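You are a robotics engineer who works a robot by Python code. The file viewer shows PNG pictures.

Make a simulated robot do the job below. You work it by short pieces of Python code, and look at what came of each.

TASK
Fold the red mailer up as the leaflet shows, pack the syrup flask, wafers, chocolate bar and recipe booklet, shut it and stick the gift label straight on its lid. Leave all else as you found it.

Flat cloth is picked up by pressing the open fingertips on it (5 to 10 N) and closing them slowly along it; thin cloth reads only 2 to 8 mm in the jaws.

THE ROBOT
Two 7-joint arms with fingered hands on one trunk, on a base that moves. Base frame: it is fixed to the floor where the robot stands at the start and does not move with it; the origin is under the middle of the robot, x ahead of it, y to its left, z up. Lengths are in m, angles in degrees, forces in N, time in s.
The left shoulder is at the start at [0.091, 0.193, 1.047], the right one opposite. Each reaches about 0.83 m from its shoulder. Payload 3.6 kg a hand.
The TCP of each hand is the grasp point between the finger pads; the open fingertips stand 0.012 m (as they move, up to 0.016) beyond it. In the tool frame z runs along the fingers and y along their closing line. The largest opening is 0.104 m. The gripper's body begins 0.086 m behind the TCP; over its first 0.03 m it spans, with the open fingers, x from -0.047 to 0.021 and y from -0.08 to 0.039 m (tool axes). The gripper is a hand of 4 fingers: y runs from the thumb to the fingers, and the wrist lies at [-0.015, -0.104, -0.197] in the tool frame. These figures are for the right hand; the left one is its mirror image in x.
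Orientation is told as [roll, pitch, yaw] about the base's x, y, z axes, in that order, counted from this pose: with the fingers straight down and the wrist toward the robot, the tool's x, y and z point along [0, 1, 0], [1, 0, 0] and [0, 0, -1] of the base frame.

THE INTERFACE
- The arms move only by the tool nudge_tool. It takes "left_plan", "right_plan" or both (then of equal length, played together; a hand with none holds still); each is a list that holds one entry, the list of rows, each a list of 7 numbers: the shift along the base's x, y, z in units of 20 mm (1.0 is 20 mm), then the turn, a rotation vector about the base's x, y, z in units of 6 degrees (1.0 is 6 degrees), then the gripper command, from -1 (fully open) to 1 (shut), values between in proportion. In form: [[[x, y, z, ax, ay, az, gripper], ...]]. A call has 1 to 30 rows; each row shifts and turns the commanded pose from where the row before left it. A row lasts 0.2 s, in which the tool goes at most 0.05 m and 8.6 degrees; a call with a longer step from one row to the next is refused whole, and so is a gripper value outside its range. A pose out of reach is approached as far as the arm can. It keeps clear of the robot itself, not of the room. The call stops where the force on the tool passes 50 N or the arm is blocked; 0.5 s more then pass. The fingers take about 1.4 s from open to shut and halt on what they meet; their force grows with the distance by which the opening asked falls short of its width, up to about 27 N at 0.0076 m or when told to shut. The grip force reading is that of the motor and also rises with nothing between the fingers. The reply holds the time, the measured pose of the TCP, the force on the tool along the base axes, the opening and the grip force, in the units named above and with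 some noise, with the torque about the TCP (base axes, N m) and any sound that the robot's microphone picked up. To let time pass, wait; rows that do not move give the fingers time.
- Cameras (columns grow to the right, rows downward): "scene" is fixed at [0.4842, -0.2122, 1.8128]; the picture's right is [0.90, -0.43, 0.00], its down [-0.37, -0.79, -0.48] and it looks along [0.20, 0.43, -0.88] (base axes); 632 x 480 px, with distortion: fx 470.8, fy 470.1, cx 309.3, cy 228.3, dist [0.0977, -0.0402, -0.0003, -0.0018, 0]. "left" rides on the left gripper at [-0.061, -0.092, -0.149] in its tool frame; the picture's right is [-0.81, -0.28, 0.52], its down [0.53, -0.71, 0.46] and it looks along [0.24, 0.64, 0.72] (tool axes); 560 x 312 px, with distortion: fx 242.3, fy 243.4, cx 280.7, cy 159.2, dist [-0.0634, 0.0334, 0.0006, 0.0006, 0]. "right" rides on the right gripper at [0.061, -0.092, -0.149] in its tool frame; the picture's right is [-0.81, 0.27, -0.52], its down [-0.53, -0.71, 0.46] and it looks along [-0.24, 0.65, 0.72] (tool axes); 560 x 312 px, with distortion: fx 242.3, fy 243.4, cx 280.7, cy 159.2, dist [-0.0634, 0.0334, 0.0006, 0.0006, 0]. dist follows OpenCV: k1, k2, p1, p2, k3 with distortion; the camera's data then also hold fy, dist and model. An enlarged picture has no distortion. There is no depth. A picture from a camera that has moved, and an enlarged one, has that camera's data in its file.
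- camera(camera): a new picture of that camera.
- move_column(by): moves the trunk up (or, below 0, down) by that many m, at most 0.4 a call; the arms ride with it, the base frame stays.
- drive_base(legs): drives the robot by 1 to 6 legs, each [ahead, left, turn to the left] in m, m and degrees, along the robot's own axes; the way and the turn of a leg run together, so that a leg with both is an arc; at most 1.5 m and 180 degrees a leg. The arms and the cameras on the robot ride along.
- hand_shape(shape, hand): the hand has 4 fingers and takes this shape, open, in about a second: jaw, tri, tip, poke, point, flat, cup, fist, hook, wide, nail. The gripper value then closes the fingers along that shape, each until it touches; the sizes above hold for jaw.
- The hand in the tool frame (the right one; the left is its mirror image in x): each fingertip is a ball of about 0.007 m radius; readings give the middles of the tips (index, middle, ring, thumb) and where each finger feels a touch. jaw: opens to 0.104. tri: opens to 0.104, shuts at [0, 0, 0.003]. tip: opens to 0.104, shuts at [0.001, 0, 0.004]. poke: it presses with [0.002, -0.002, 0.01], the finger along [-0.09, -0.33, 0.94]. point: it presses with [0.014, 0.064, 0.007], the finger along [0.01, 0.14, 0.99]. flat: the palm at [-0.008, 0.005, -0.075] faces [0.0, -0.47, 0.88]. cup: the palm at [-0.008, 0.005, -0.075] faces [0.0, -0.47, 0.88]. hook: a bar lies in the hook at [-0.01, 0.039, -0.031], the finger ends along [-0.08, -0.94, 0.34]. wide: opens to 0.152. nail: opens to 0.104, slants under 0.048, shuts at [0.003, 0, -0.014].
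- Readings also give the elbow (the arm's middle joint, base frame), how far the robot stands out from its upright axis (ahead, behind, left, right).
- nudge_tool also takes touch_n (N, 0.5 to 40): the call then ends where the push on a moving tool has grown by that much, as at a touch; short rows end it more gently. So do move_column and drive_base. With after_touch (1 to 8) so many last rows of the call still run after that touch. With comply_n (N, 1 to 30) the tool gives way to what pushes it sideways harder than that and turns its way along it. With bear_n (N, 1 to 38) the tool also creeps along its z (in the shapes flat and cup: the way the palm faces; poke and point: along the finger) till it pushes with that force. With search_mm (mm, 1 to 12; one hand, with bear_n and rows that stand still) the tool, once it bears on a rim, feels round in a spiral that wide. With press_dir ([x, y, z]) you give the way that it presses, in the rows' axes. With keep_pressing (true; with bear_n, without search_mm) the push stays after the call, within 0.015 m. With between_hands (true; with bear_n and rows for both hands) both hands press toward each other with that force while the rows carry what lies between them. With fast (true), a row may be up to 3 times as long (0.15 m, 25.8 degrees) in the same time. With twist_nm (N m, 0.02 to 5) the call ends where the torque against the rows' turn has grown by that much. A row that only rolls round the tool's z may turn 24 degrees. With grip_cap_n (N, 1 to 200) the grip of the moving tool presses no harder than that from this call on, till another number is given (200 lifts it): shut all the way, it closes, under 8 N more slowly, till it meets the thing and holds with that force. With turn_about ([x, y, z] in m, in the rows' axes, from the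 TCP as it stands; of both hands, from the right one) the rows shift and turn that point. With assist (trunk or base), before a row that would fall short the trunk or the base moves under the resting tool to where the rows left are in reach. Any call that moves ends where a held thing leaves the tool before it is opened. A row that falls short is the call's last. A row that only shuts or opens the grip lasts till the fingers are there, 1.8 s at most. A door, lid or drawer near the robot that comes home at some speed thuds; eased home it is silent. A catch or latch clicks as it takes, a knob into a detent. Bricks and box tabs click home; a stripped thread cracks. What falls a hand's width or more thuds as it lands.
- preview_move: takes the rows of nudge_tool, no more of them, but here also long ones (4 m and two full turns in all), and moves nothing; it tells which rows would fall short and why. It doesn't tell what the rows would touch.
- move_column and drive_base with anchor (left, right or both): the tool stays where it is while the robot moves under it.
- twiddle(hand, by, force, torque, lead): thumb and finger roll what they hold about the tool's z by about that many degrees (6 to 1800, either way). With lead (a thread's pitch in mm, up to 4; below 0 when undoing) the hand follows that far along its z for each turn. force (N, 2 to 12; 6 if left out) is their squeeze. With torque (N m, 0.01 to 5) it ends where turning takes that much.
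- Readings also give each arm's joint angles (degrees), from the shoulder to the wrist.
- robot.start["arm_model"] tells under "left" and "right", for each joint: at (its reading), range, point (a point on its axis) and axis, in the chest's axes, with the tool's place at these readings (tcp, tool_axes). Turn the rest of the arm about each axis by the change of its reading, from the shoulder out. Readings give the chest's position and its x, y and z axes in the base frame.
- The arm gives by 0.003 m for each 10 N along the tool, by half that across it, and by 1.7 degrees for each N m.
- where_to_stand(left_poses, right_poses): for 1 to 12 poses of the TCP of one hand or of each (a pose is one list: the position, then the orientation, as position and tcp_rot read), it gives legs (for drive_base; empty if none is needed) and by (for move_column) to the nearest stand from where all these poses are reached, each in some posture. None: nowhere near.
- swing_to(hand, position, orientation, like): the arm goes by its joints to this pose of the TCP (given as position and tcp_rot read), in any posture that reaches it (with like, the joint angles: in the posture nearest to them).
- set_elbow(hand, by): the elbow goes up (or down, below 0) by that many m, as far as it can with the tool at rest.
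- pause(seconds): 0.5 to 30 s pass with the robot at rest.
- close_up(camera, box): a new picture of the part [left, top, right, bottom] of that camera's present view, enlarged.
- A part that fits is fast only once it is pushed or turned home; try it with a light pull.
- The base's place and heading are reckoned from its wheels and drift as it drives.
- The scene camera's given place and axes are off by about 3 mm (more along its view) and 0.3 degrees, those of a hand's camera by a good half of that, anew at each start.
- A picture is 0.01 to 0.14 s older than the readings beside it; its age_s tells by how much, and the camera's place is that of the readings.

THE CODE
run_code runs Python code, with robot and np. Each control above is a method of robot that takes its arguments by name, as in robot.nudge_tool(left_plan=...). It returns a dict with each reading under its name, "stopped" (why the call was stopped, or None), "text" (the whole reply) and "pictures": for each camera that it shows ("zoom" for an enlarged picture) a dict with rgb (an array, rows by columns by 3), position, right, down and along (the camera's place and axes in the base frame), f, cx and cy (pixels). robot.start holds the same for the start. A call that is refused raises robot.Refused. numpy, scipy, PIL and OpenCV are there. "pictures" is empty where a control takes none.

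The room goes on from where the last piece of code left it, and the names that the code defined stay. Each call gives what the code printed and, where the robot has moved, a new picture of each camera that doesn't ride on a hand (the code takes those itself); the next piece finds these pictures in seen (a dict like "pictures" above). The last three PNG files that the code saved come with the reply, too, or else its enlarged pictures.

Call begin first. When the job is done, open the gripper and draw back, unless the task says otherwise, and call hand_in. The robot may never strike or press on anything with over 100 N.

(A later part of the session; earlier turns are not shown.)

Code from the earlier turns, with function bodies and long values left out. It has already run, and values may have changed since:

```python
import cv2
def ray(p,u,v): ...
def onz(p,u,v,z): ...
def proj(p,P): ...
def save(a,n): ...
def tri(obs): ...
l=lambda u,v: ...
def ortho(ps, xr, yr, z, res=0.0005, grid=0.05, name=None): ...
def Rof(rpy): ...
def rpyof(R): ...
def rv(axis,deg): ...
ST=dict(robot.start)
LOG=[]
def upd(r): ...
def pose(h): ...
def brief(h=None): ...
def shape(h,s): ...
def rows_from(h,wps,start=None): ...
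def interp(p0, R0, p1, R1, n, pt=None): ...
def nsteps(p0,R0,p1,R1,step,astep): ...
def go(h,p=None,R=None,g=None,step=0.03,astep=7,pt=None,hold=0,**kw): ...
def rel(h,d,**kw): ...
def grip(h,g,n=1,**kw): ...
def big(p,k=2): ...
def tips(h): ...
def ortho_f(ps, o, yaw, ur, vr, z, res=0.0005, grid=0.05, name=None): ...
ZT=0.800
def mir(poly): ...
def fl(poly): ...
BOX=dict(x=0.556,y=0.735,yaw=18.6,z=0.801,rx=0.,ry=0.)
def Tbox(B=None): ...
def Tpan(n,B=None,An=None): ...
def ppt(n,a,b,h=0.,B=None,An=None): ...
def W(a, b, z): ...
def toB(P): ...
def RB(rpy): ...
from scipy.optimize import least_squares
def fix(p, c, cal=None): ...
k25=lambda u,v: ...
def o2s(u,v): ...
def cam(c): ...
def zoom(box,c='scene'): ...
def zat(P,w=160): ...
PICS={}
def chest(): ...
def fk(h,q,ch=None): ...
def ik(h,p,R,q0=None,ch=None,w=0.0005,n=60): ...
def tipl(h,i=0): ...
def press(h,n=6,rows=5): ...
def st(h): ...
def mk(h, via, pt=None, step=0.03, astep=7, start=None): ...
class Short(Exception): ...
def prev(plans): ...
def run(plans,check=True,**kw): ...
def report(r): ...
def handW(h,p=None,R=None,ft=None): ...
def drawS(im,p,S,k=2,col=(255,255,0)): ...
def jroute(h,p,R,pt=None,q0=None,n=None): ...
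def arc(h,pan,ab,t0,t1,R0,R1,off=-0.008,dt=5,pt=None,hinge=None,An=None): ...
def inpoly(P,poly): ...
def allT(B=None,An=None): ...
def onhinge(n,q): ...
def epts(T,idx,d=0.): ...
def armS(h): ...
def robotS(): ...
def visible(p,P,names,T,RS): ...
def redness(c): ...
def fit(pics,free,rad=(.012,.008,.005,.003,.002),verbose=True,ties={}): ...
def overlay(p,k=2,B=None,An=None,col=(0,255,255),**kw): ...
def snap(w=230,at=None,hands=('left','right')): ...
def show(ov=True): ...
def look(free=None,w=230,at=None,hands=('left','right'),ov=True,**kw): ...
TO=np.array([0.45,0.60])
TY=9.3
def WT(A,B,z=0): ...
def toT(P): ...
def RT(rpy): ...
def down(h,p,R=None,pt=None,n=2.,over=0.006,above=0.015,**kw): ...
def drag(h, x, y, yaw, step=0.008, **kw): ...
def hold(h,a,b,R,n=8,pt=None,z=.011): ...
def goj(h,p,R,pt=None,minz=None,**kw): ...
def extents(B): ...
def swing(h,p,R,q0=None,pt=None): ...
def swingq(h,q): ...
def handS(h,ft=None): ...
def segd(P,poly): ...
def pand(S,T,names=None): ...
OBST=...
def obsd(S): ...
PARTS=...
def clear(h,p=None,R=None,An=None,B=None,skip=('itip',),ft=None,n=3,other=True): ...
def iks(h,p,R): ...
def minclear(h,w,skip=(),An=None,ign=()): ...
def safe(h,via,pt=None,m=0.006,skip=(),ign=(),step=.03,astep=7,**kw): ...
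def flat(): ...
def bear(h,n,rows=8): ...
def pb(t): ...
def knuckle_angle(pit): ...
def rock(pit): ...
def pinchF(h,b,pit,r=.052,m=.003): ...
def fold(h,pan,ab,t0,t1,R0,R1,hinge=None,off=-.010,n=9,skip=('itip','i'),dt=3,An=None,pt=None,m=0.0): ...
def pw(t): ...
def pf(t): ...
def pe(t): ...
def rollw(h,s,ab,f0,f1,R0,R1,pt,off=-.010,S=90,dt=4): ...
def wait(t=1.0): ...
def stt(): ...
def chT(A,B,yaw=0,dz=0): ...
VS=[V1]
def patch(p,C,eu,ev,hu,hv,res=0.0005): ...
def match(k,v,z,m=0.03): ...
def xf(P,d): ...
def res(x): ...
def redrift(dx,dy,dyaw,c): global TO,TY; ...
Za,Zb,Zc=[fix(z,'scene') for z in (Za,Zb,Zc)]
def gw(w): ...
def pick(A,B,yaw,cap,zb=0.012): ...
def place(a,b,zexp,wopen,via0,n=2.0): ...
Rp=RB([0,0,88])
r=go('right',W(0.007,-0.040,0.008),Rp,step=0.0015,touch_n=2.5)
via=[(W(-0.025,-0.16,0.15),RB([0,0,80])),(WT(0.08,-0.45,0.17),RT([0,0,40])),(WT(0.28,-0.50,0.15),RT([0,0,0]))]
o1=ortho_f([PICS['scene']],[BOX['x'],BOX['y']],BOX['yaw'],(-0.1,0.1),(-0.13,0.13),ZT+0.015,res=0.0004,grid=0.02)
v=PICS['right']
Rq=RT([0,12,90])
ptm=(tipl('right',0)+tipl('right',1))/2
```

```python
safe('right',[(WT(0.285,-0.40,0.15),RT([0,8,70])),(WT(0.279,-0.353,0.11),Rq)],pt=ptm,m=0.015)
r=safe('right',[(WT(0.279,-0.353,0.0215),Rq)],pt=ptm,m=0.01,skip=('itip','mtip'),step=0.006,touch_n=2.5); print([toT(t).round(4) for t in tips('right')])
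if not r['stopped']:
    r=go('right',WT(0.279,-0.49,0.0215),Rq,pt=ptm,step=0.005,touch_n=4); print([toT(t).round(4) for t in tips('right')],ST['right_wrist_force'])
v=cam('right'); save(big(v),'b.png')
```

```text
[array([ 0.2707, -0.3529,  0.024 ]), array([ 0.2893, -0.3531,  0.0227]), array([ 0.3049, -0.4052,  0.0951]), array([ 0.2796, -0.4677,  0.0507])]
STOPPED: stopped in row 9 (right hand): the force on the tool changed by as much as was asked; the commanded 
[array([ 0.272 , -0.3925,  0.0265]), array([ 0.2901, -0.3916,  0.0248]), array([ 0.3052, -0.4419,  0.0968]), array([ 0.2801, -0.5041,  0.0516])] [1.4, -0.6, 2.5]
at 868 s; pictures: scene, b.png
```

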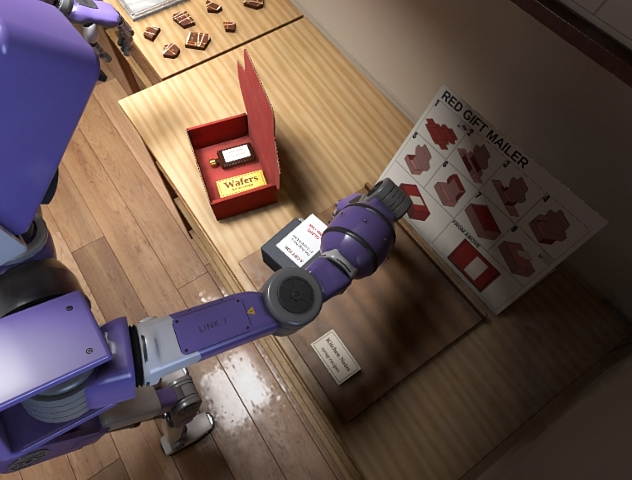

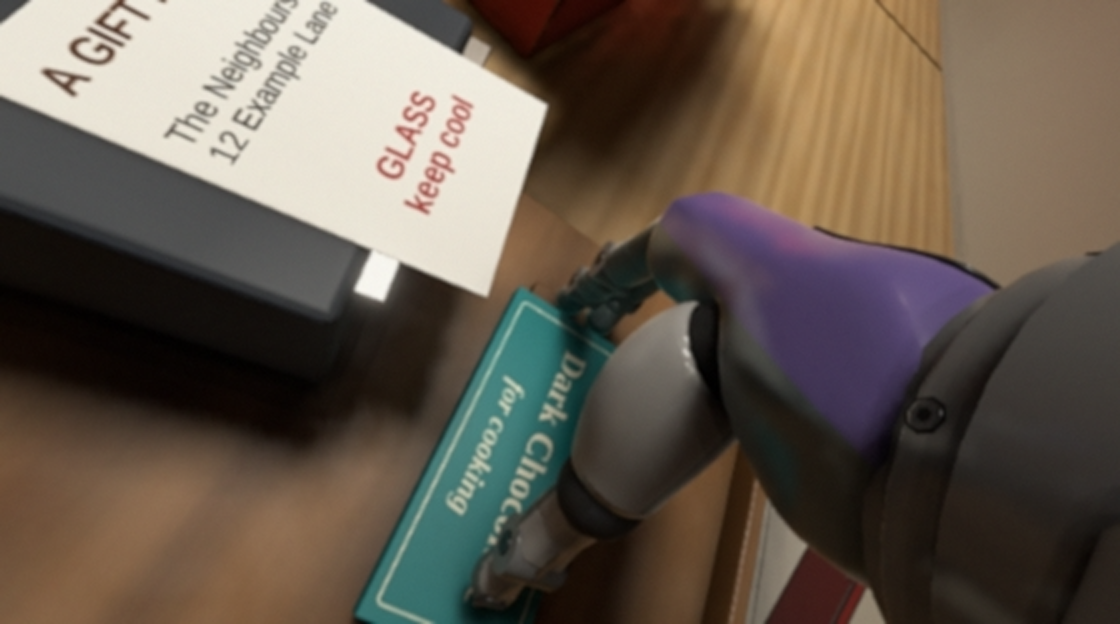

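```python
print([l for l in LOG[-1]['text'].split('\n')])
wait(0.6); print(LOG[-1].get('right_touch'),ST['right_mean force'],ST['right_torque'],toT(ST['right_elbow']),ST['right_joint angles'],[toT(t).round(4) for t in tips('right')])
```

```text
['time: 867.2', 'left_position: [0.4575, 0.7523, 1.0509]', 'left_tcp_rot: [0.3, 0.3, 9.6]', 'left_wrist_force: [-0.3, 0.3, -0.5]', 'left_torque: [-0.01, 0.0, 0.01]', 'left_grip_width: 0.0272', 'left_gripper_force: 0.1', 'left_shape: jaw', 'left_fingertips: [[-0.0051, 0.0198, 0.0038], [0.0105, 0.0202, 0.0041], [0.0283, 0.0217, 0.0009], [-0.0006, -0.0213, 0.0037]]', 'left_joint angles: [81.7, 114.7, -57.5, 115.2, 99.5, -48.3, 4.9]', 'left_elbow: [0.0677, 0.6896, 1.2679]', 'right_position: [0.7989, 0.2144, 0.8406]', 'right_tcp_rot: [-0.3, 11.5, 99.1]', 'right_wrist_force: [1.4, -0.6, 2.5]', 'right_torque: [0.16, 0.0, -0.05]', 'right_grip_width: 0.0952', 'right_gripper_force: 0.1', 'right_shape: tri', 'right_fingertips: [[0.009, 0.0556, 0.003], [-0.0091, 0.057, 0.0046], [-0.025, -0.0065, -0.0559], [-0.0002, -0.0586, 0.0007]]', 'right_touch: [[0.0093, 0.0568, 0.0084], [-0.0037, 0.058, 0.0084], -, -]', 'right_joint angles: [97.9, 14.9, -75.3, 36.9, 96.3, -73.2, -73.9]', 'right_elbow: [0.5634, 0.0344, 1.102]', "right joints allow a turn about the tool's z of: [170.0, 0.0]", 'trunk travel left (down, up): [-0.425, 0.111]', 'robot x, y, heading: [0.1686, 0.2143, 9.6]', 'stands out: [0.68, 0.26, 0.569, 0.315]', 'chest position: [0.213, 0.2231, 1.2024]', 'chest axes: [[0.8858, 0.1519, -0.4385], [-0.1691, 0.9856, -0.0001], [0.4322, 0.0742, 0.8987]]', "stopped in row 9 (right hand): the force on the tool changed by as much as was asked; the commanded pose now lies on the row's line, as far along as the tool got"]
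[[0.0116, 0.055, 0.0096], None, None, None] [0.8, 4.87, 2.31] [0.29, 0.01, -0.16] [ 0.0191 -0.5857  0.3027] [97.8, 14.9, -75.2, 37.2, 96.4, -72.9, -73.6] [array([ 0.2744, -0.3926,  0.0239]), array([ 0.2908, -0.3857,  0.0255]), array([ 0.306 , -0.4384,  0.0952]), array([ 0.2809, -0.5002,  0.0495])]
at 871 s; pictures: scene
```

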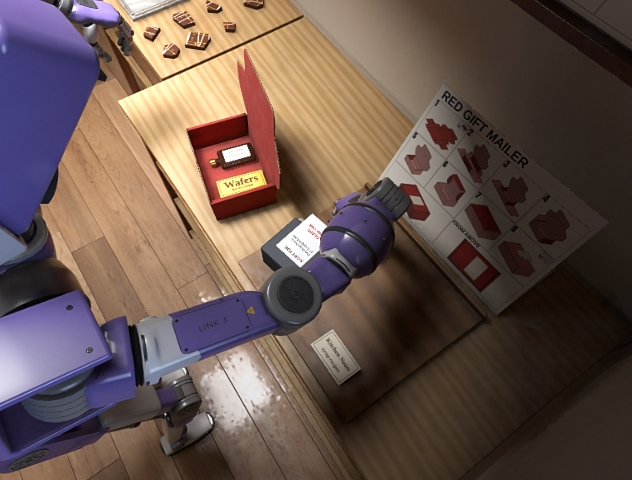

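```python
go('right',WT(0.281,-0.380,0.034),Rq,pt=ptm,step=0.004); wait(0.5); print(LOG[-1].get('right_touch'),ST['right_mean force'],ST['right_fingertips'],[toT(t).round(4) for t in tips('right')])
v=cam('right'); save(big(v),'b.png')
z=robot.close_up(camera='right',box=[220,90,360,200])['pictures']['zoom']; save(z['rgb'],'a.png')
o2=ortho_f([v],TO,TY,(0.18,0.38),(-0.56,-0.34),ZT+0.0232,res=0.0004,grid=0.02); save(o2,'c.png')
```

```text
None [-0.06, 0.11, -0.12] [[0.0096, 0.0564, 0.0039], [-0.0088, 0.0585, 0.0022], [-0.025, -0.0065, -0.0559], [-0.0003, -0.0594, 0.0022]] [array([ 0.2687, -0.3867,  0.0324]), array([ 0.2871, -0.3842,  0.0334]), array([ 0.304 , -0.4347,  0.1044]), array([ 0.2792, -0.4992,  0.0596])]
at 877 s; pictures: scene, b.png, a.png, c.png
```

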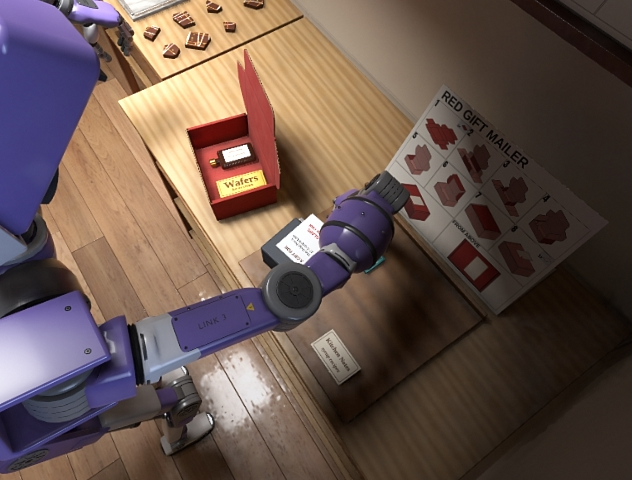

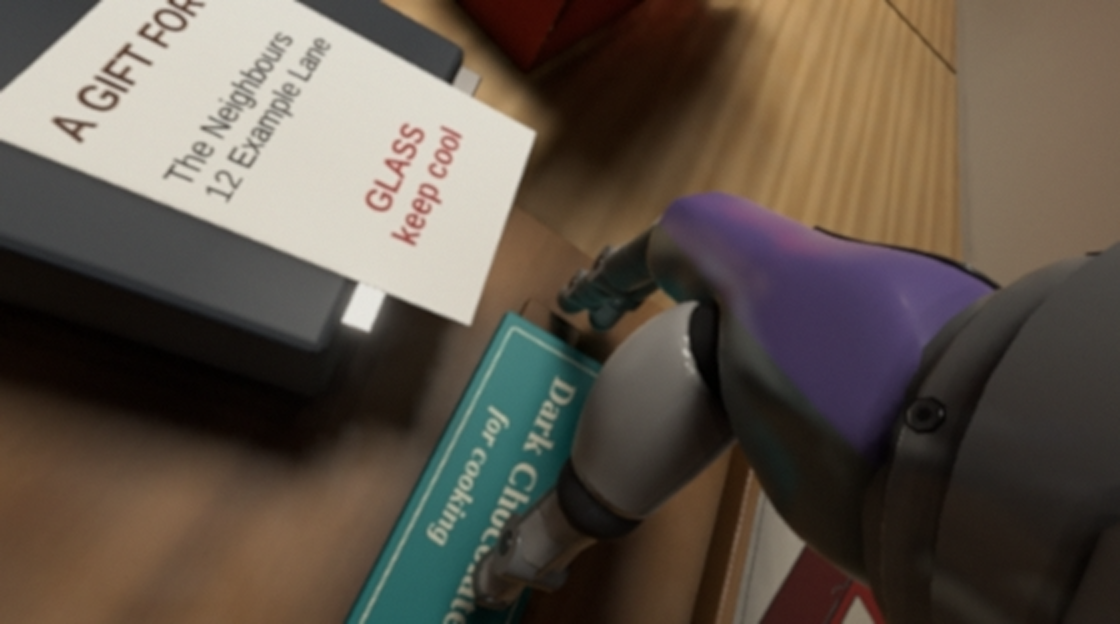

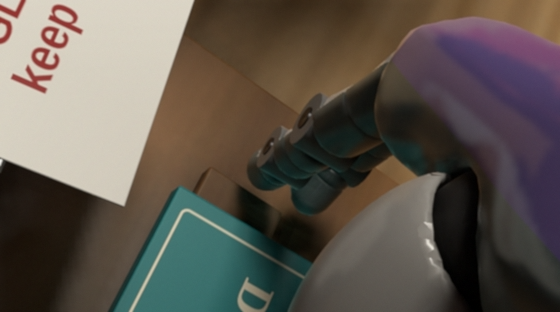

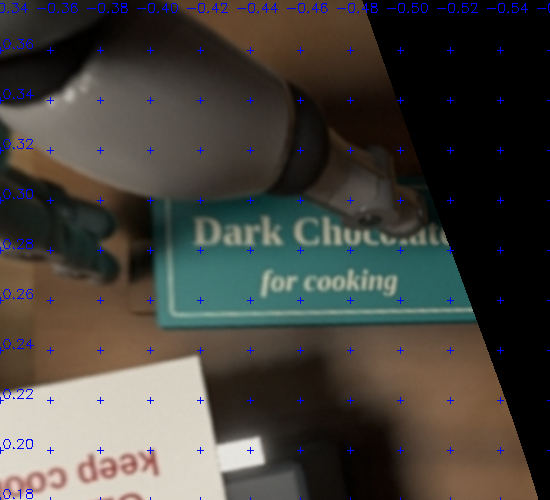

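```python
z=zoom([400,255,490,330]); save(z['rgb']*2.2,'a.png')
z=zoom([325,285,405,345]); save(z['rgb']*1.6,'b.png')
z=robot.close_up(camera='right',box=[240,130,310,185])['pictures']['zoom']; save(cv2.resize(z['rgb'],None,fx=2,fy=2,interpolation=cv2.INTER_CUBIC)*2.0,'c.png')
```

```text
at 881 s; pictures: a.png, b.png, c.png
```

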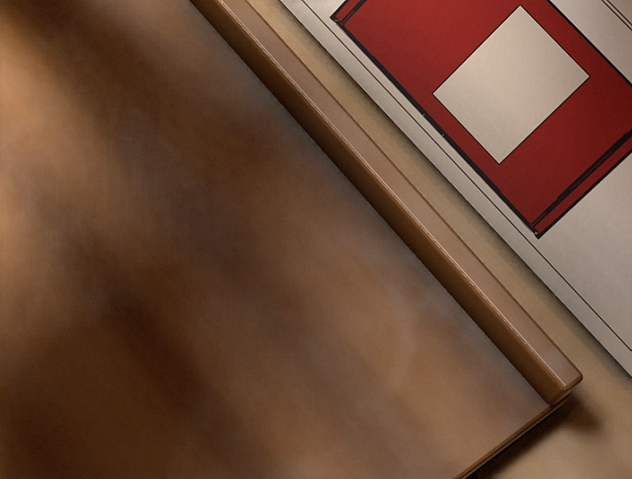

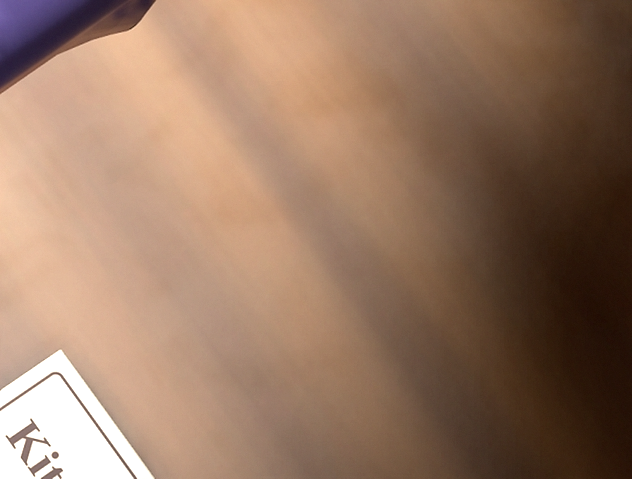

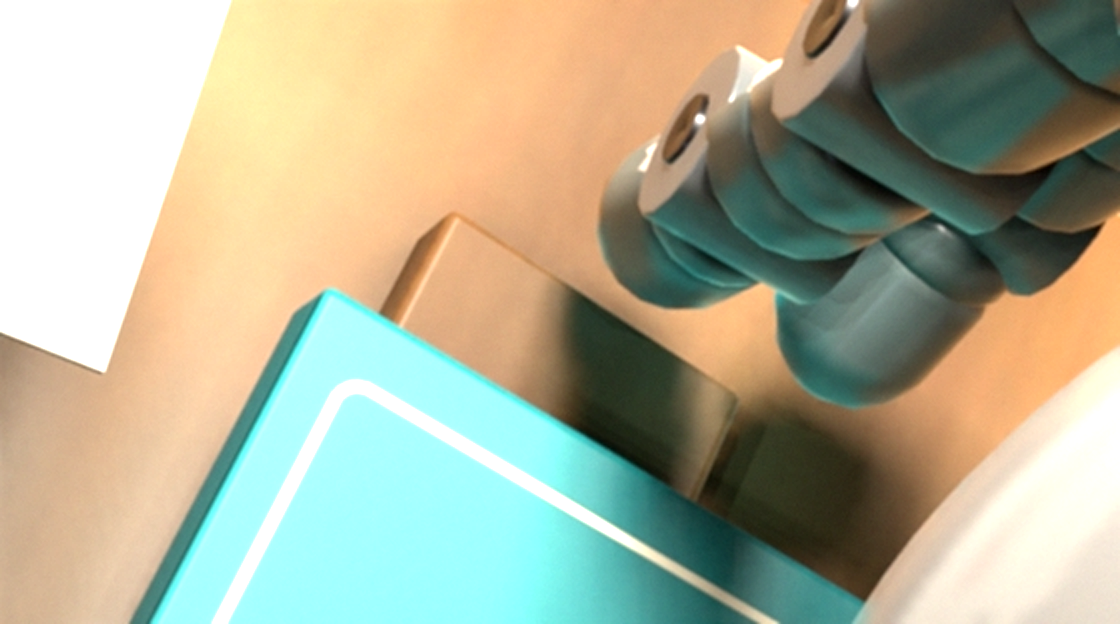

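```python
def obox(S,c,yaw,half):
    Rz=rv([0,0,1],TY+yaw);L=(S[:,:3]-WT(*c))@Rz;d=np.abs(L)-half
    return np.linalg.norm(np.maximum(d,0),axis=1)+np.minimum(d.max(1),0)-S[:,3]
def dlab(S): 
    return np.minimum.reduce([obox(S,(0.1721,-0.4171,0.082),11.2,[0.0565,0.0378,0.002]),obox(S,(0.143,-0.424,0.04),11.2,[0.056,0.06,0.04]),obox(S,(0.202,-0.411,0.075),11.2,[0.005,0.051,0.005])])
ft=np.array([[0.0093,0.0435,0.004],[-0.009,0.0435,0.004],[-0.025,-0.0065,-0.056],[0,-0.0435,0.0025]])
for A,B,rp in [(0.279,-0.468,[0,0,0]),(0.279,-0.478,[0,0,0]),(0.279,-0.478,[0,4,0]),(0.279,-0.478,[10,4,0]),(0.279,-0.472,[0,0,20]),(0.279,-0.472,[0,0,35]),(0.279,-0.49,[0,0,0]),(0.279,-0.50,[0,0,0])]:
    S=handW('right',WT(A,B,0.024),RT(rp),ft);d=dlab(S);print(A,B,rp,round(d.min()*1000),PARTS[d.argmin()],toT(S[d.argmin(),:3]).round(3))
```

```text
0.279 -0.468 [0, 0, 0] 0 th [ 0.23  -0.458  0.08 ]
0.279 -0.478 [0, 0, 0] 2 th [ 0.23  -0.468  0.08 ]
0.279 -0.478 [0, 4, 0] 6 th [ 0.234 -0.468  0.084]
0.279 -0.478 [10, 4, 0] 12 th [ 0.234 -0.478  0.085]
0.279 -0.472 [0, 0, 20] 8 th [ 0.229 -0.479  0.08 ]
0.279 -0.472 [0, 0, 35] 18 th [ 0.233 -0.492  0.08 ]
0.279 -0.49 [0, 0, 0] 9 th [ 0.23 -0.48  0.08]
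0.279 -0.5 [0, 0, 0] 14 th [ 0.23 -0.49  0.08]
at 881 s; pictures: none, as the robot has not moved
```

```python
safe('right',[(WT(0.285,-0.385,0.12),Rq)],pt=ptm,m=0.008,skip=('itip','mtip'),step=0.015)
safe('right',[(WT(0.28,-0.50,0.15),RT([0,5,45])),(WT(0.28,-0.56,0.11),RT([0,0,0]))],m=0.012); grip('right',gw(0.076),1); wait(0.5)
v=cam('right'); o2=ortho_f([v],TO,TY,(0.2,0.36),(-0.56,-0.36),ZT+0.0232,res=0.0003,grid=0.02); save(o2,'c.png')
z=robot.close_up(camera='right',box=[40,100,280,260])['pictures']['zoom']; save(cv2.resize(z['rgb'],None,fx=2,fy=2,interpolation=cv2.INTER_CUBIC)*1.5,'b.png')
```

```text
at 891 s; pictures: scene, c.png, b.png
```

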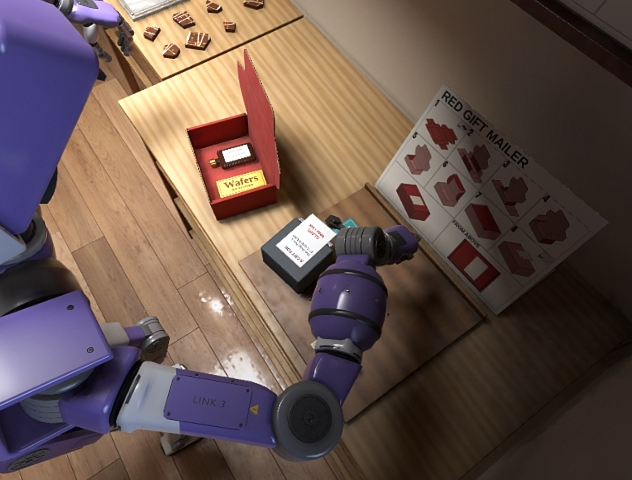

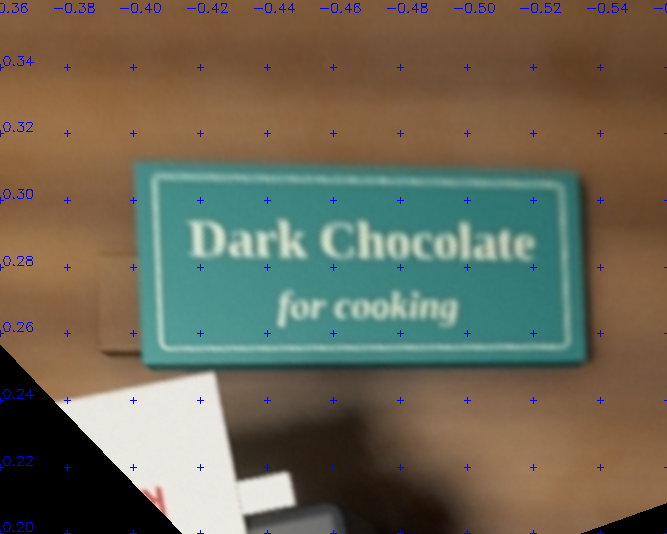

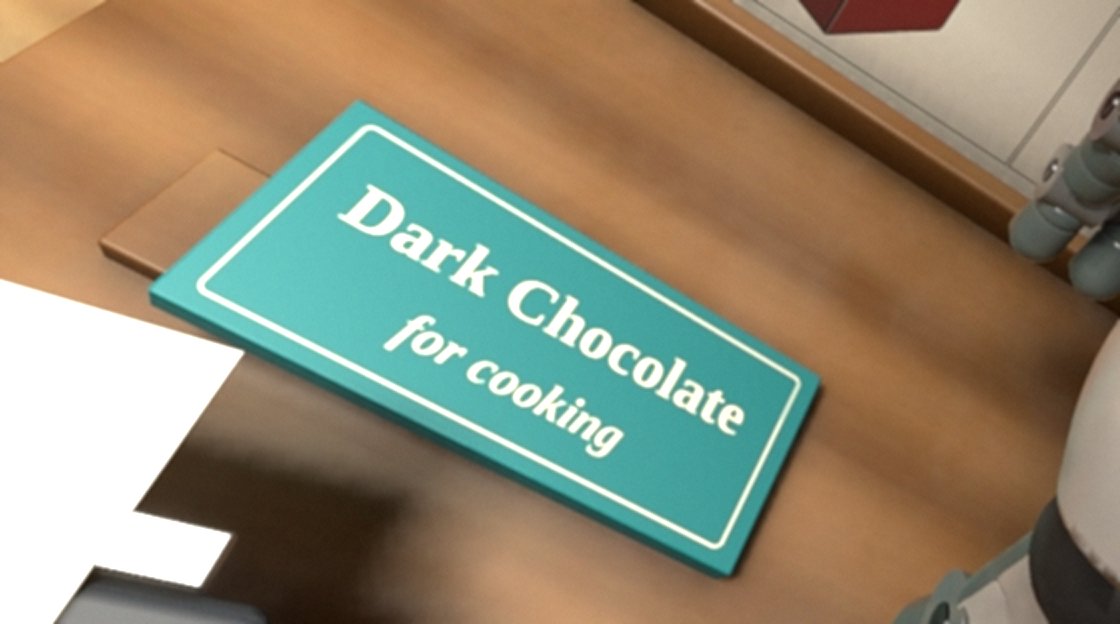

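```python
zz=fix(z,'right')
def pnp(p,uv,L,Wd,x0):
    def cs(x):
        R=RT([0,0,0])*0+rv([0,0,1],TY+x[3])@rv([1,0,0],x[4])@rv([0,1,0],x[5])
        return WT(*x[:3])+np.array([[Wd/2,L/2,0],[Wd/2,-L/2,0],[-Wd/2,-L/2,0],[-Wd/2,L/2,0]])@R.T
    s=least_squares(lambda x:(proj(p,cs(x))-np.array(uv)).ravel(),x0,x_scale=[.01,.01,.01,5,5,5]);print(s.x.round(4),np.round(s.fun,1));return np.array([toT(c) for c in cs(s.x)])
uv=(np.array([(359,100),(822,378),(731,571),(151,291)])-0.5)/2
print(pnp(zz,uv,0.1294,0.0573,[0.28,-0.467,0.023,0,0,0]).round(4))
for u,v_ in [(219,150),(100,244)]: print(toT(onz(zz,u/2,v_/2,ZT+0.017)).round(4))
```

```text
[ 0.2794 -0.4713  0.0271  2.7138  7.4208 -0.057 ] [ 0.1  0.1 -0.3 -0.7  0.1  0.6  0.1 -0.1]
[[ 0.3049 -0.4059  0.0355]
 [ 0.311  -0.534   0.0188]
 [ 0.2538 -0.5367  0.0187]
 [ 0.2477 -0.4086  0.0354]]
[ 0.2861 -0.3874  0.017 ]
[ 0.2564 -0.3878  0.017 ]
at 891 s; pictures: none, as the robot has not moved
```

```python
safe('right',[(WT(0.26,-0.66,0.075),RT([0,0,-10]))],m=0.012); wait(0.5)
z2=fix(robot.close_up(camera='right',box=[0,0,240,134])['pictures']['zoom'],'right'); save(cv2.resize(z2['rgb'],None,fx=2,fy=2,interpolation=cv2.INTER_CUBIC)*1.5,'b.png')
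z3=zat(WT(0.28,-0.46,0.02),85); save(z3['rgb']*1.4,'a.png')
```

```text
at 892 s; pictures: scene, b.png, a.png
```

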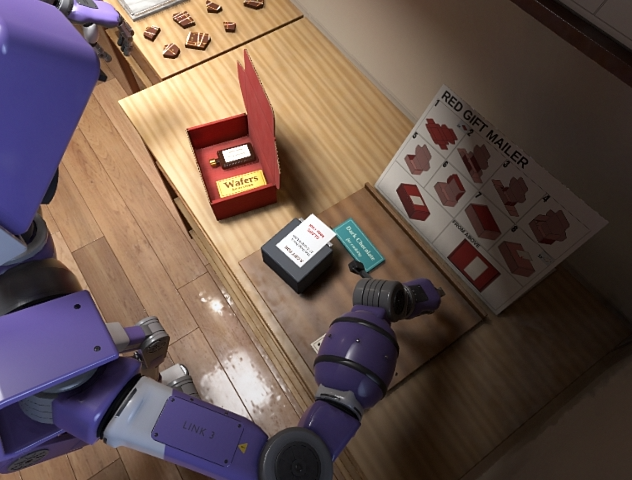

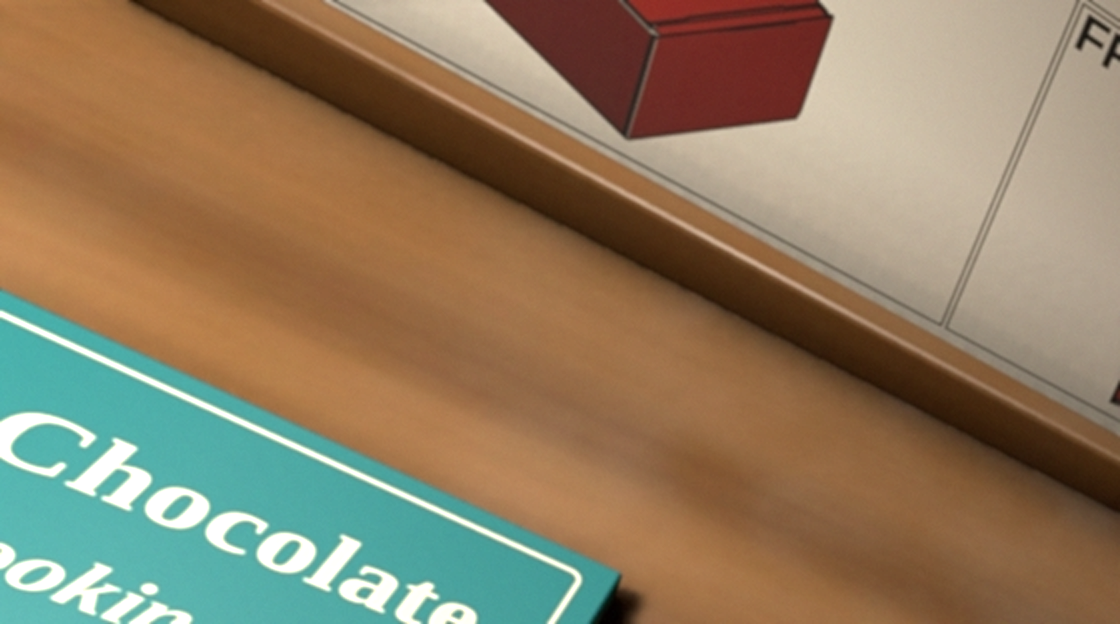

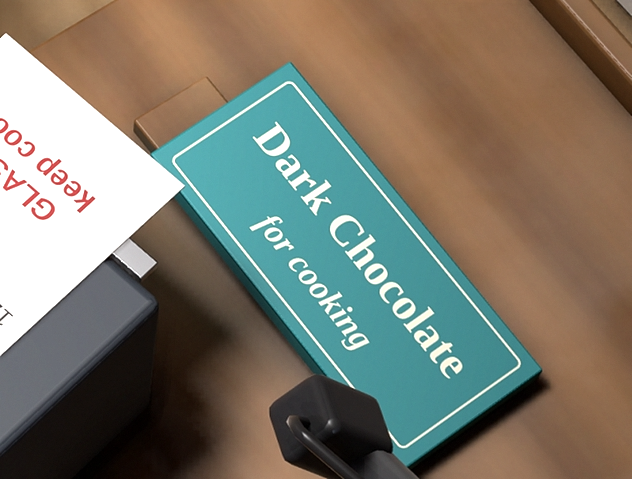

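```python
for nm,obs in [('far-left',[(z3,290,63),(zz,359/2,100/2)]),('far-right',[(z3,542,370),(zz,822/2,378/2),(z2,621/2,574/2)]),('near-left',[(z3,150,153),(zz,151/2,291/2)]),('rest far',[(z3,207,77),(zz,219/2,150/2)]),('rest near',[(z3,135,122),(zz,100/2,244/2)])]:
    X,e=tri(obs);print(nm,toT(X).round(4),e)
```

```text
far-left [ 0.3127 -0.4007  0.0204] [0.9, 0.9]
far-right [ 0.3122 -0.5349  0.0183] [0.3, 1.2, 1.0]
near-left [ 0.2418 -0.418   0.057 ] [0.5, 0.5]
rest far [ 0.286  -0.3895  0.0197] [1.3, 1.3]
rest near [ 0.2455 -0.4053  0.0544] [0.4, 0.4]
at 892 s; pictures: none, as the robot has not moved
```

```python
Rc=RT([7,0,2]); Pc=WT(0.2805,-0.4835,0.0250)
grip('right',gw(0.073),1)
path=[(Pc-Rc[:,2]*0.11+[0,0,0],Rc),(Pc,Rc)]
w=mk('right',path,None,.006,3); print(min((round(dlab(handW('right',p,R)).min()*1000,1),i) for i,(p,R,_) in enumerate(w)),len(w))
path=[(WT(0.285,-0.53,0.085),Rc),(WT(0.2825,-0.505,0.048),Rc),(WT(0.2805,-0.487,0.036),Rc),(Pc,Rc)]
w=mk('right',path,None,.006,3); print(min((round(dlab(handW('right',p,R)).min()*1000,1),i) for i,(p,R,_) in enumerate(w)),len(w))
run({'right':mk('right',path[:2])}); 
r=run({'right':mk('right',path[2:],None,0.003)},touch_n=2); print([toT(t).round(4) for t in tips('right')],r.get('right_touch'),ST['right_wrist_force'])
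v=cam('right'); save(big(v)*1.3,'b.png')
```

```text
(np.float64(12.6), 48) 49
(np.float64(12.6), 36) 37
[array([ 0.3231, -0.4714,  0.0211]), array([ 0.323 , -0.4898,  0.0198]), array([ 0.2737, -0.5145,  0.0768]), array([ 0.2352, -0.4839,  0.0216])] [None, [-0.0124, 0.0442, 0.0118], None, None] [-0.5, -0.2, 0.3]
at 897 s; pictures: scene, b.png
```

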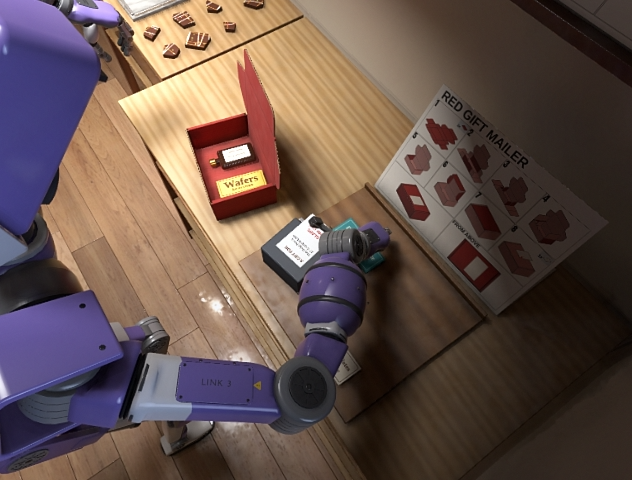

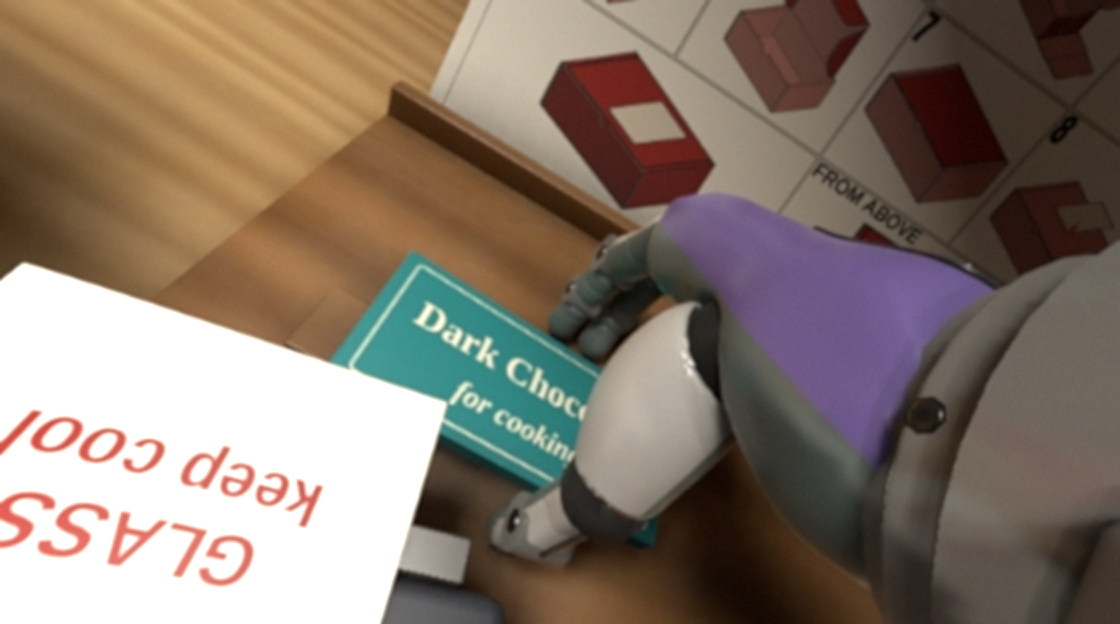

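```python
go('right',pose('right')[0]+[0,0,0.0006],Rc)
r=grip('right',1.0,2,grip_cap_n=8); brief('right'); print(r.get('right_touch'))
go('right',WT(0.284,-0.488,0.037),Rc,step=0.004); wait(0.5); print(ST['right_mean force'],LOG[-1].get('right_touch'),ST['right_grip_width'])
v=cam('right'); save(big(v)*1.3,'b.png')
```

```text
R p [0.8037, 0.1782, 0.8245] r [7.0, -0.3, 11.6] F [-0.4, 0.5, 0.0] T [0.01, -0.02, 0.02] w 0.0534 gf 7.8 q [88.8, 39.0, -80.2, 84.3, 43.3, -50.7, 57.2]
[[0.0093, 0.0281, 0.0035], [-0.0089, 0.0284, 0.0039], None, [-0.0001, -0.0309, 0.0028]]
[0.02, 0.13, -0.92] [[0.0087, 0.0285, 0.0035], [-0.0086, 0.0272, 0.0038], None, [-0.0005, -0.0301, 0.0025]] 0.0528
at 901 s; pictures: scene, b.png
```

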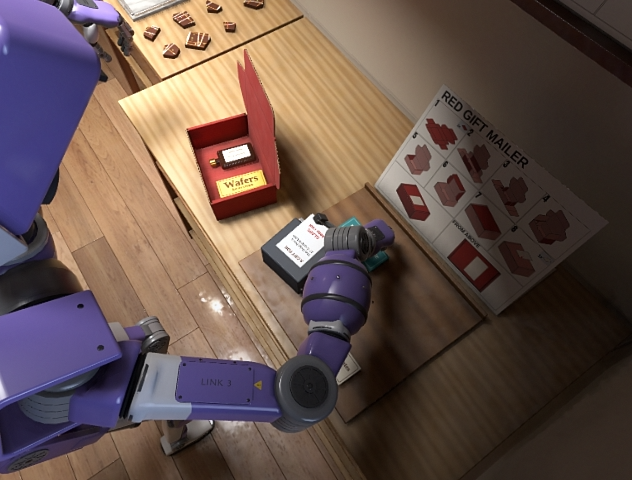

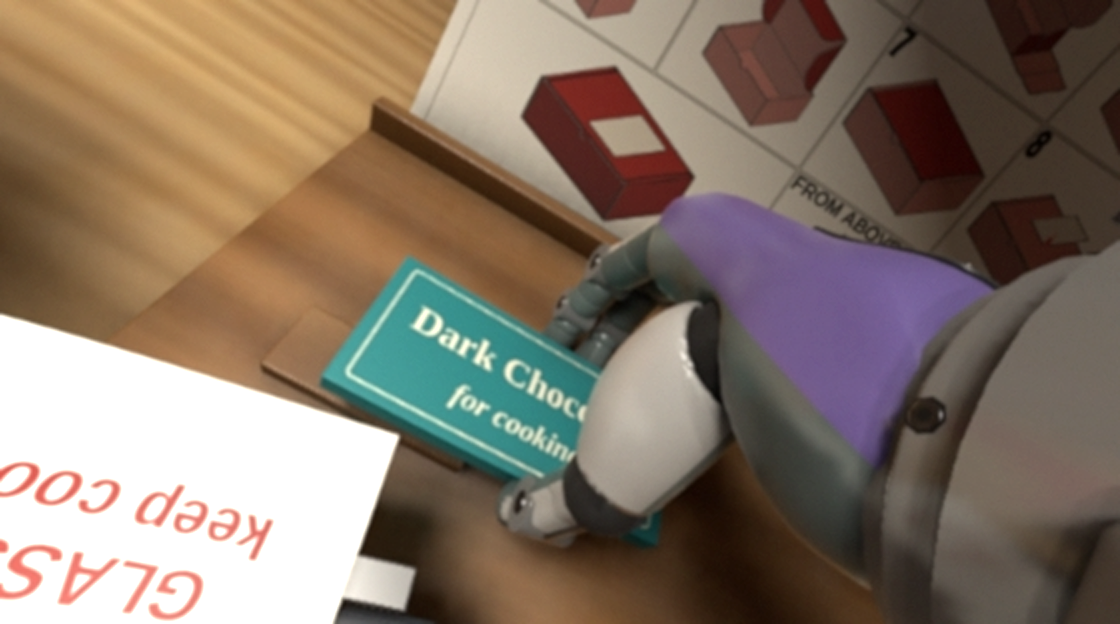

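```python
run({'right':mk('right',[(WT(0.292,-0.53,0.055),Rc),(WT(0.29,-0.58,0.09),RT([0,0,2]))],None,0.012)}); wait(0.5)
v=cam('right'); p,R=pose('right')
o2=ortho_f([v],p[:2],TY+2,(-0.06,0.06),(-0.09,0.11),p[2]+0.0003,res=0.0003,grid=0.02); save(o2*1.3,'c.png'); save(big(v)*1.3,'b.png')
print(ST['right_mean force'],LOG[-1].get('right_touch'),ST['right_grip_width'])
```

```text
[0.17, 0.08, -0.81] [[0.0093, 0.0275, 0.0046], [-0.0086, 0.028, 0.0042], None, [0.0012, -0.0308, 0.0027]] 0.0524
at 904 s; pictures: scene, c.png, b.png
```

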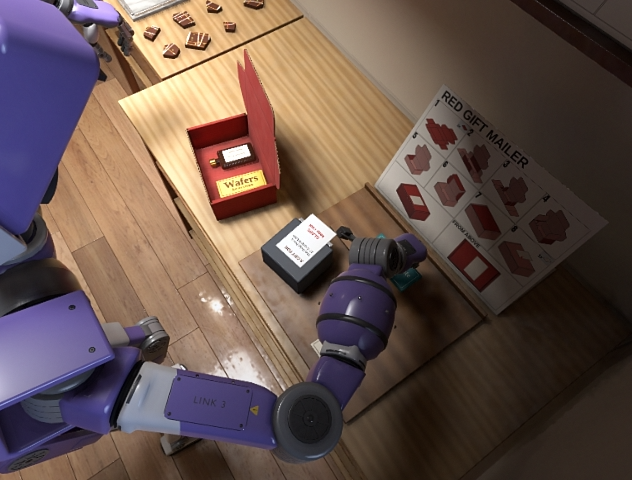

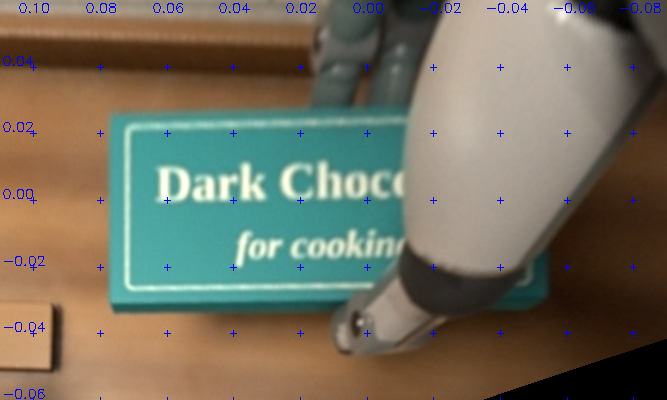

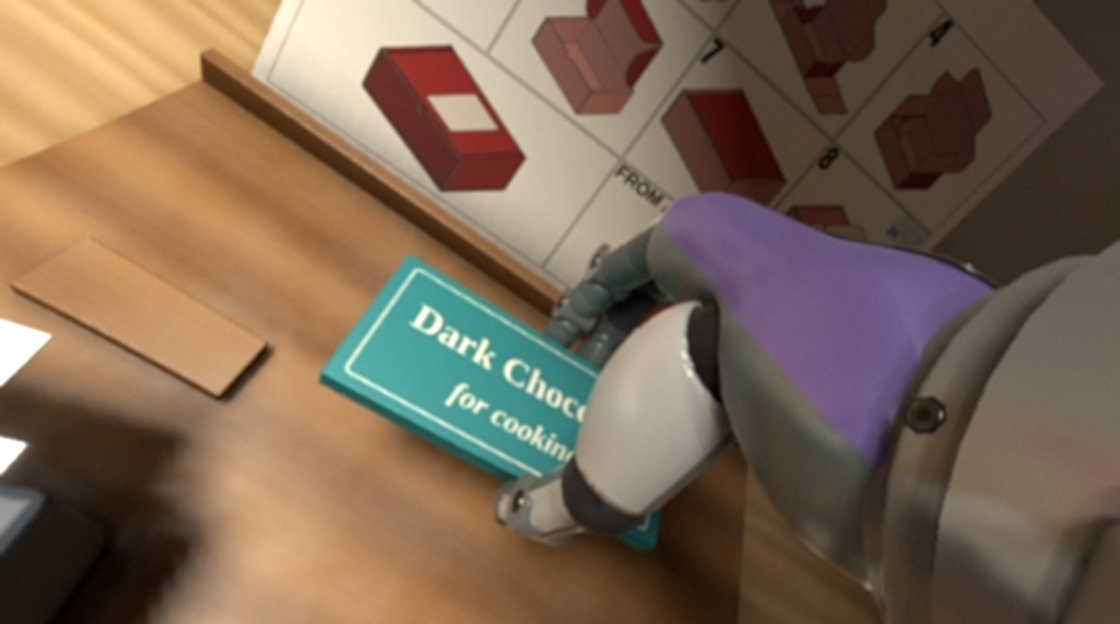

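```python
Rp=RB([0,0,87])
via=[(WT(0.22,-0.58,0.15),RT([0,0,10])),(WT(0.08,-0.45,0.16),RT([0,0,40])),(W(-0.025,-0.16,0.15),RB([0,0,80])),(W(0.0,-0.04,0.125),Rp)]
safe('right',via,m=0.015,step=0.025); wait(0.5); print(ST['right_mean force'],LOG[-1].get('right_touch'))
safe('right',[(W(0.011,-0.04,0.105),Rp)],m=0.004)
r=go('right',W(0.013,-0.04,0.06),Rp,step=0.005,touch_n=2.5); st('right')
if not r['stopped']:
    r=go('right',W(0.015,-0.04,0.034),Rp,step=0.004,touch_n=2.5); st('right')
if not r['stopped']:
    r=go('right',W(0.015,-0.04,0.016),Rp,step=0.0015,touch_n=2); print(toB(pose('right')[0]).round(4),ST['right_wrist_force'],r.get('right_touch'))
v=cam('right'); save(overlay(v,2),'b.png')
```

```text
[-0.13, 0.23, -0.51] [[0.0093, 0.0284, 0.0038], [-0.0085, 0.0292, 0.004], None, [0.0015, -0.0302, 0.0037]]
R tip [ 0.008  -0.0079  0.0542] rB [ 0.  0. 87.] F_B [-0.13  0.39 -1.5 ] q [ 95.   4. -86.  76.  72. -50.  -3.] touch [[0.0089, 0.0285, 0.0034], [-0.0098, 0.0279, 0.0033], None, [0.0001, -0.0297, 0.0029]]
R tip [ 0.0066 -0.006   0.0324] rB [-0.  0. 87.] F_B [ 0.13 -0.39  0.1 ] q [ 93.   4. -87.  74.  70. -48.  -4.] touch [[0.0086, 0.0281, 0.0039], [-0.0087, 0.0285, 0.0042], None, [0.001, -0.0301, 0.0029]]
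STOPPED: stopped in row 11 (right hand): the force on the tool changed by as much as was asked; the commanded
[ 0.0153 -0.0399  0.0225] [0.5, 0.0, 1.1] [[0.0089, 0.0283, 0.0034], [-0.009, 0.0282, 0.0045], None, [0.0011, -0.03, 0.0028]]
at 917 s; pictures: scene, b.png
```

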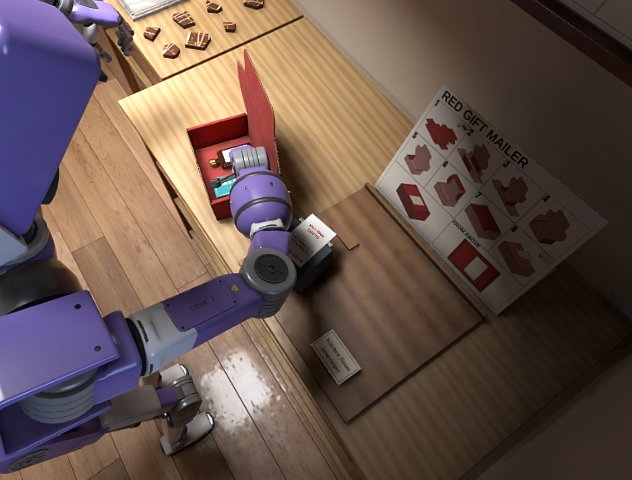

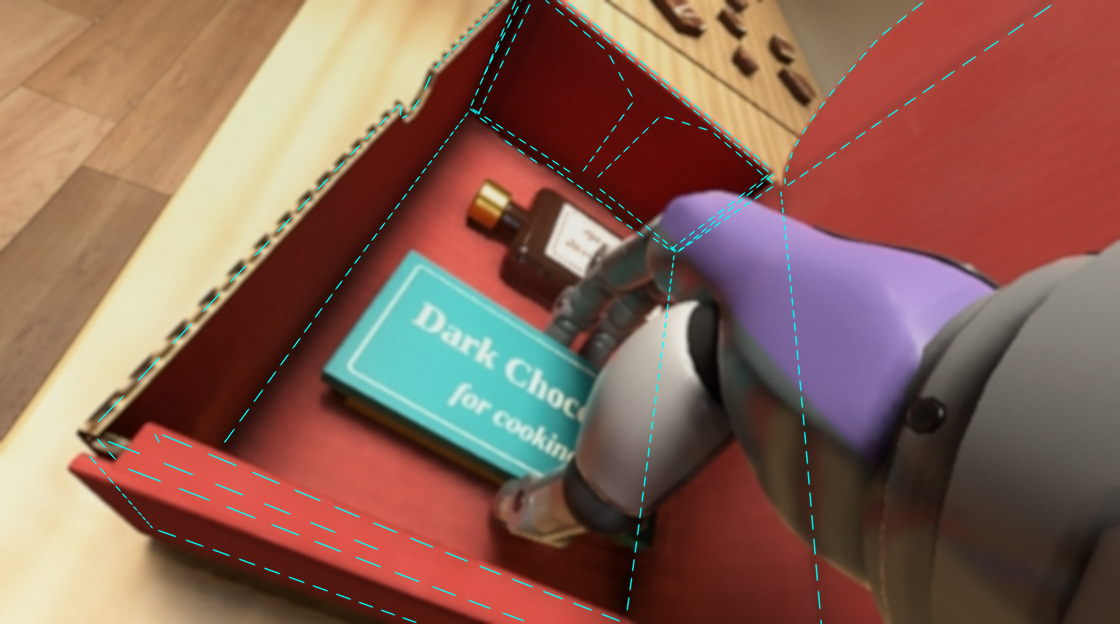

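```python
grip('right',gw(0.067),2); st('right')
go('right',W(0.012,-0.040,0.055),Rp,step=0.008,touch_n=4); go('right',W(-0.005,-0.04,0.13),Rp,step=0.02)
via=[(W(-0.025,-0.16,0.15),RB([0,0,80])),(WT(0.08,-0.45,0.17),RT([0,0,40])),(WT(0.09,-0.66,0.13),RT([0,0,0]))]
safe('right',via,m=0.015); grip('right',gw(0.074),1); wait(0.5); va=cam('right')
z3=zat(W(0,0,0.03),150); save(z3['rgb'],'a.png')
safe('right',[(WT(0.07,-0.75,0.06),RT([0,0,0]))],m=0.015); wait(0.5); vb=cam('right')
zb=fix(robot.close_up(camera='right',box=[20,80,280,226])['pictures']['zoom'],'right'); save(cv2.resize(zb['rgb'],None,fx=2,fy=2,interpolation=cv2.INTER_CUBIC),'b.png')
for z_ in (0.022,0.026,0.030):
    for v in (va,vb):
        C,P,sc,L,Wd,yw=match('book',v,z_,m=0.012);print(z_,toT(C).round(4)[:2],toT(P).round(4)[:2],round(sc,2))
save(np.hstack([va['rgb'],vb['rgb']]),'c.png')
```

```text
R tip [ 0.0092 -0.      0.0185] rB [-0.  0. 87.] F_B [-0.4  -0.03 -0.6 ] q [ 92.   4. -89.  72.  70. -46.  -4.] touch None
0.022 [ 0.087  -0.6508] [ 0.086  -0.6528] 0.83
0.022 [ 0.087  -0.6508] [ 0.087  -0.6513] 0.84
0.026 [ 0.0863 -0.6515] [ 0.0848 -0.652 ] 0.81
0.026 [ 0.0863 -0.6515] [ 0.0848 -0.652 ] 0.88
0.03 [ 0.0856 -0.6521] [ 0.0836 -0.6511] 0.73
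0.03 [ 0.0856 -0.6521] [ 0.0826 -0.6531] 0.73
at 929 s; pictures: scene, a.png, b.png, c.png
```

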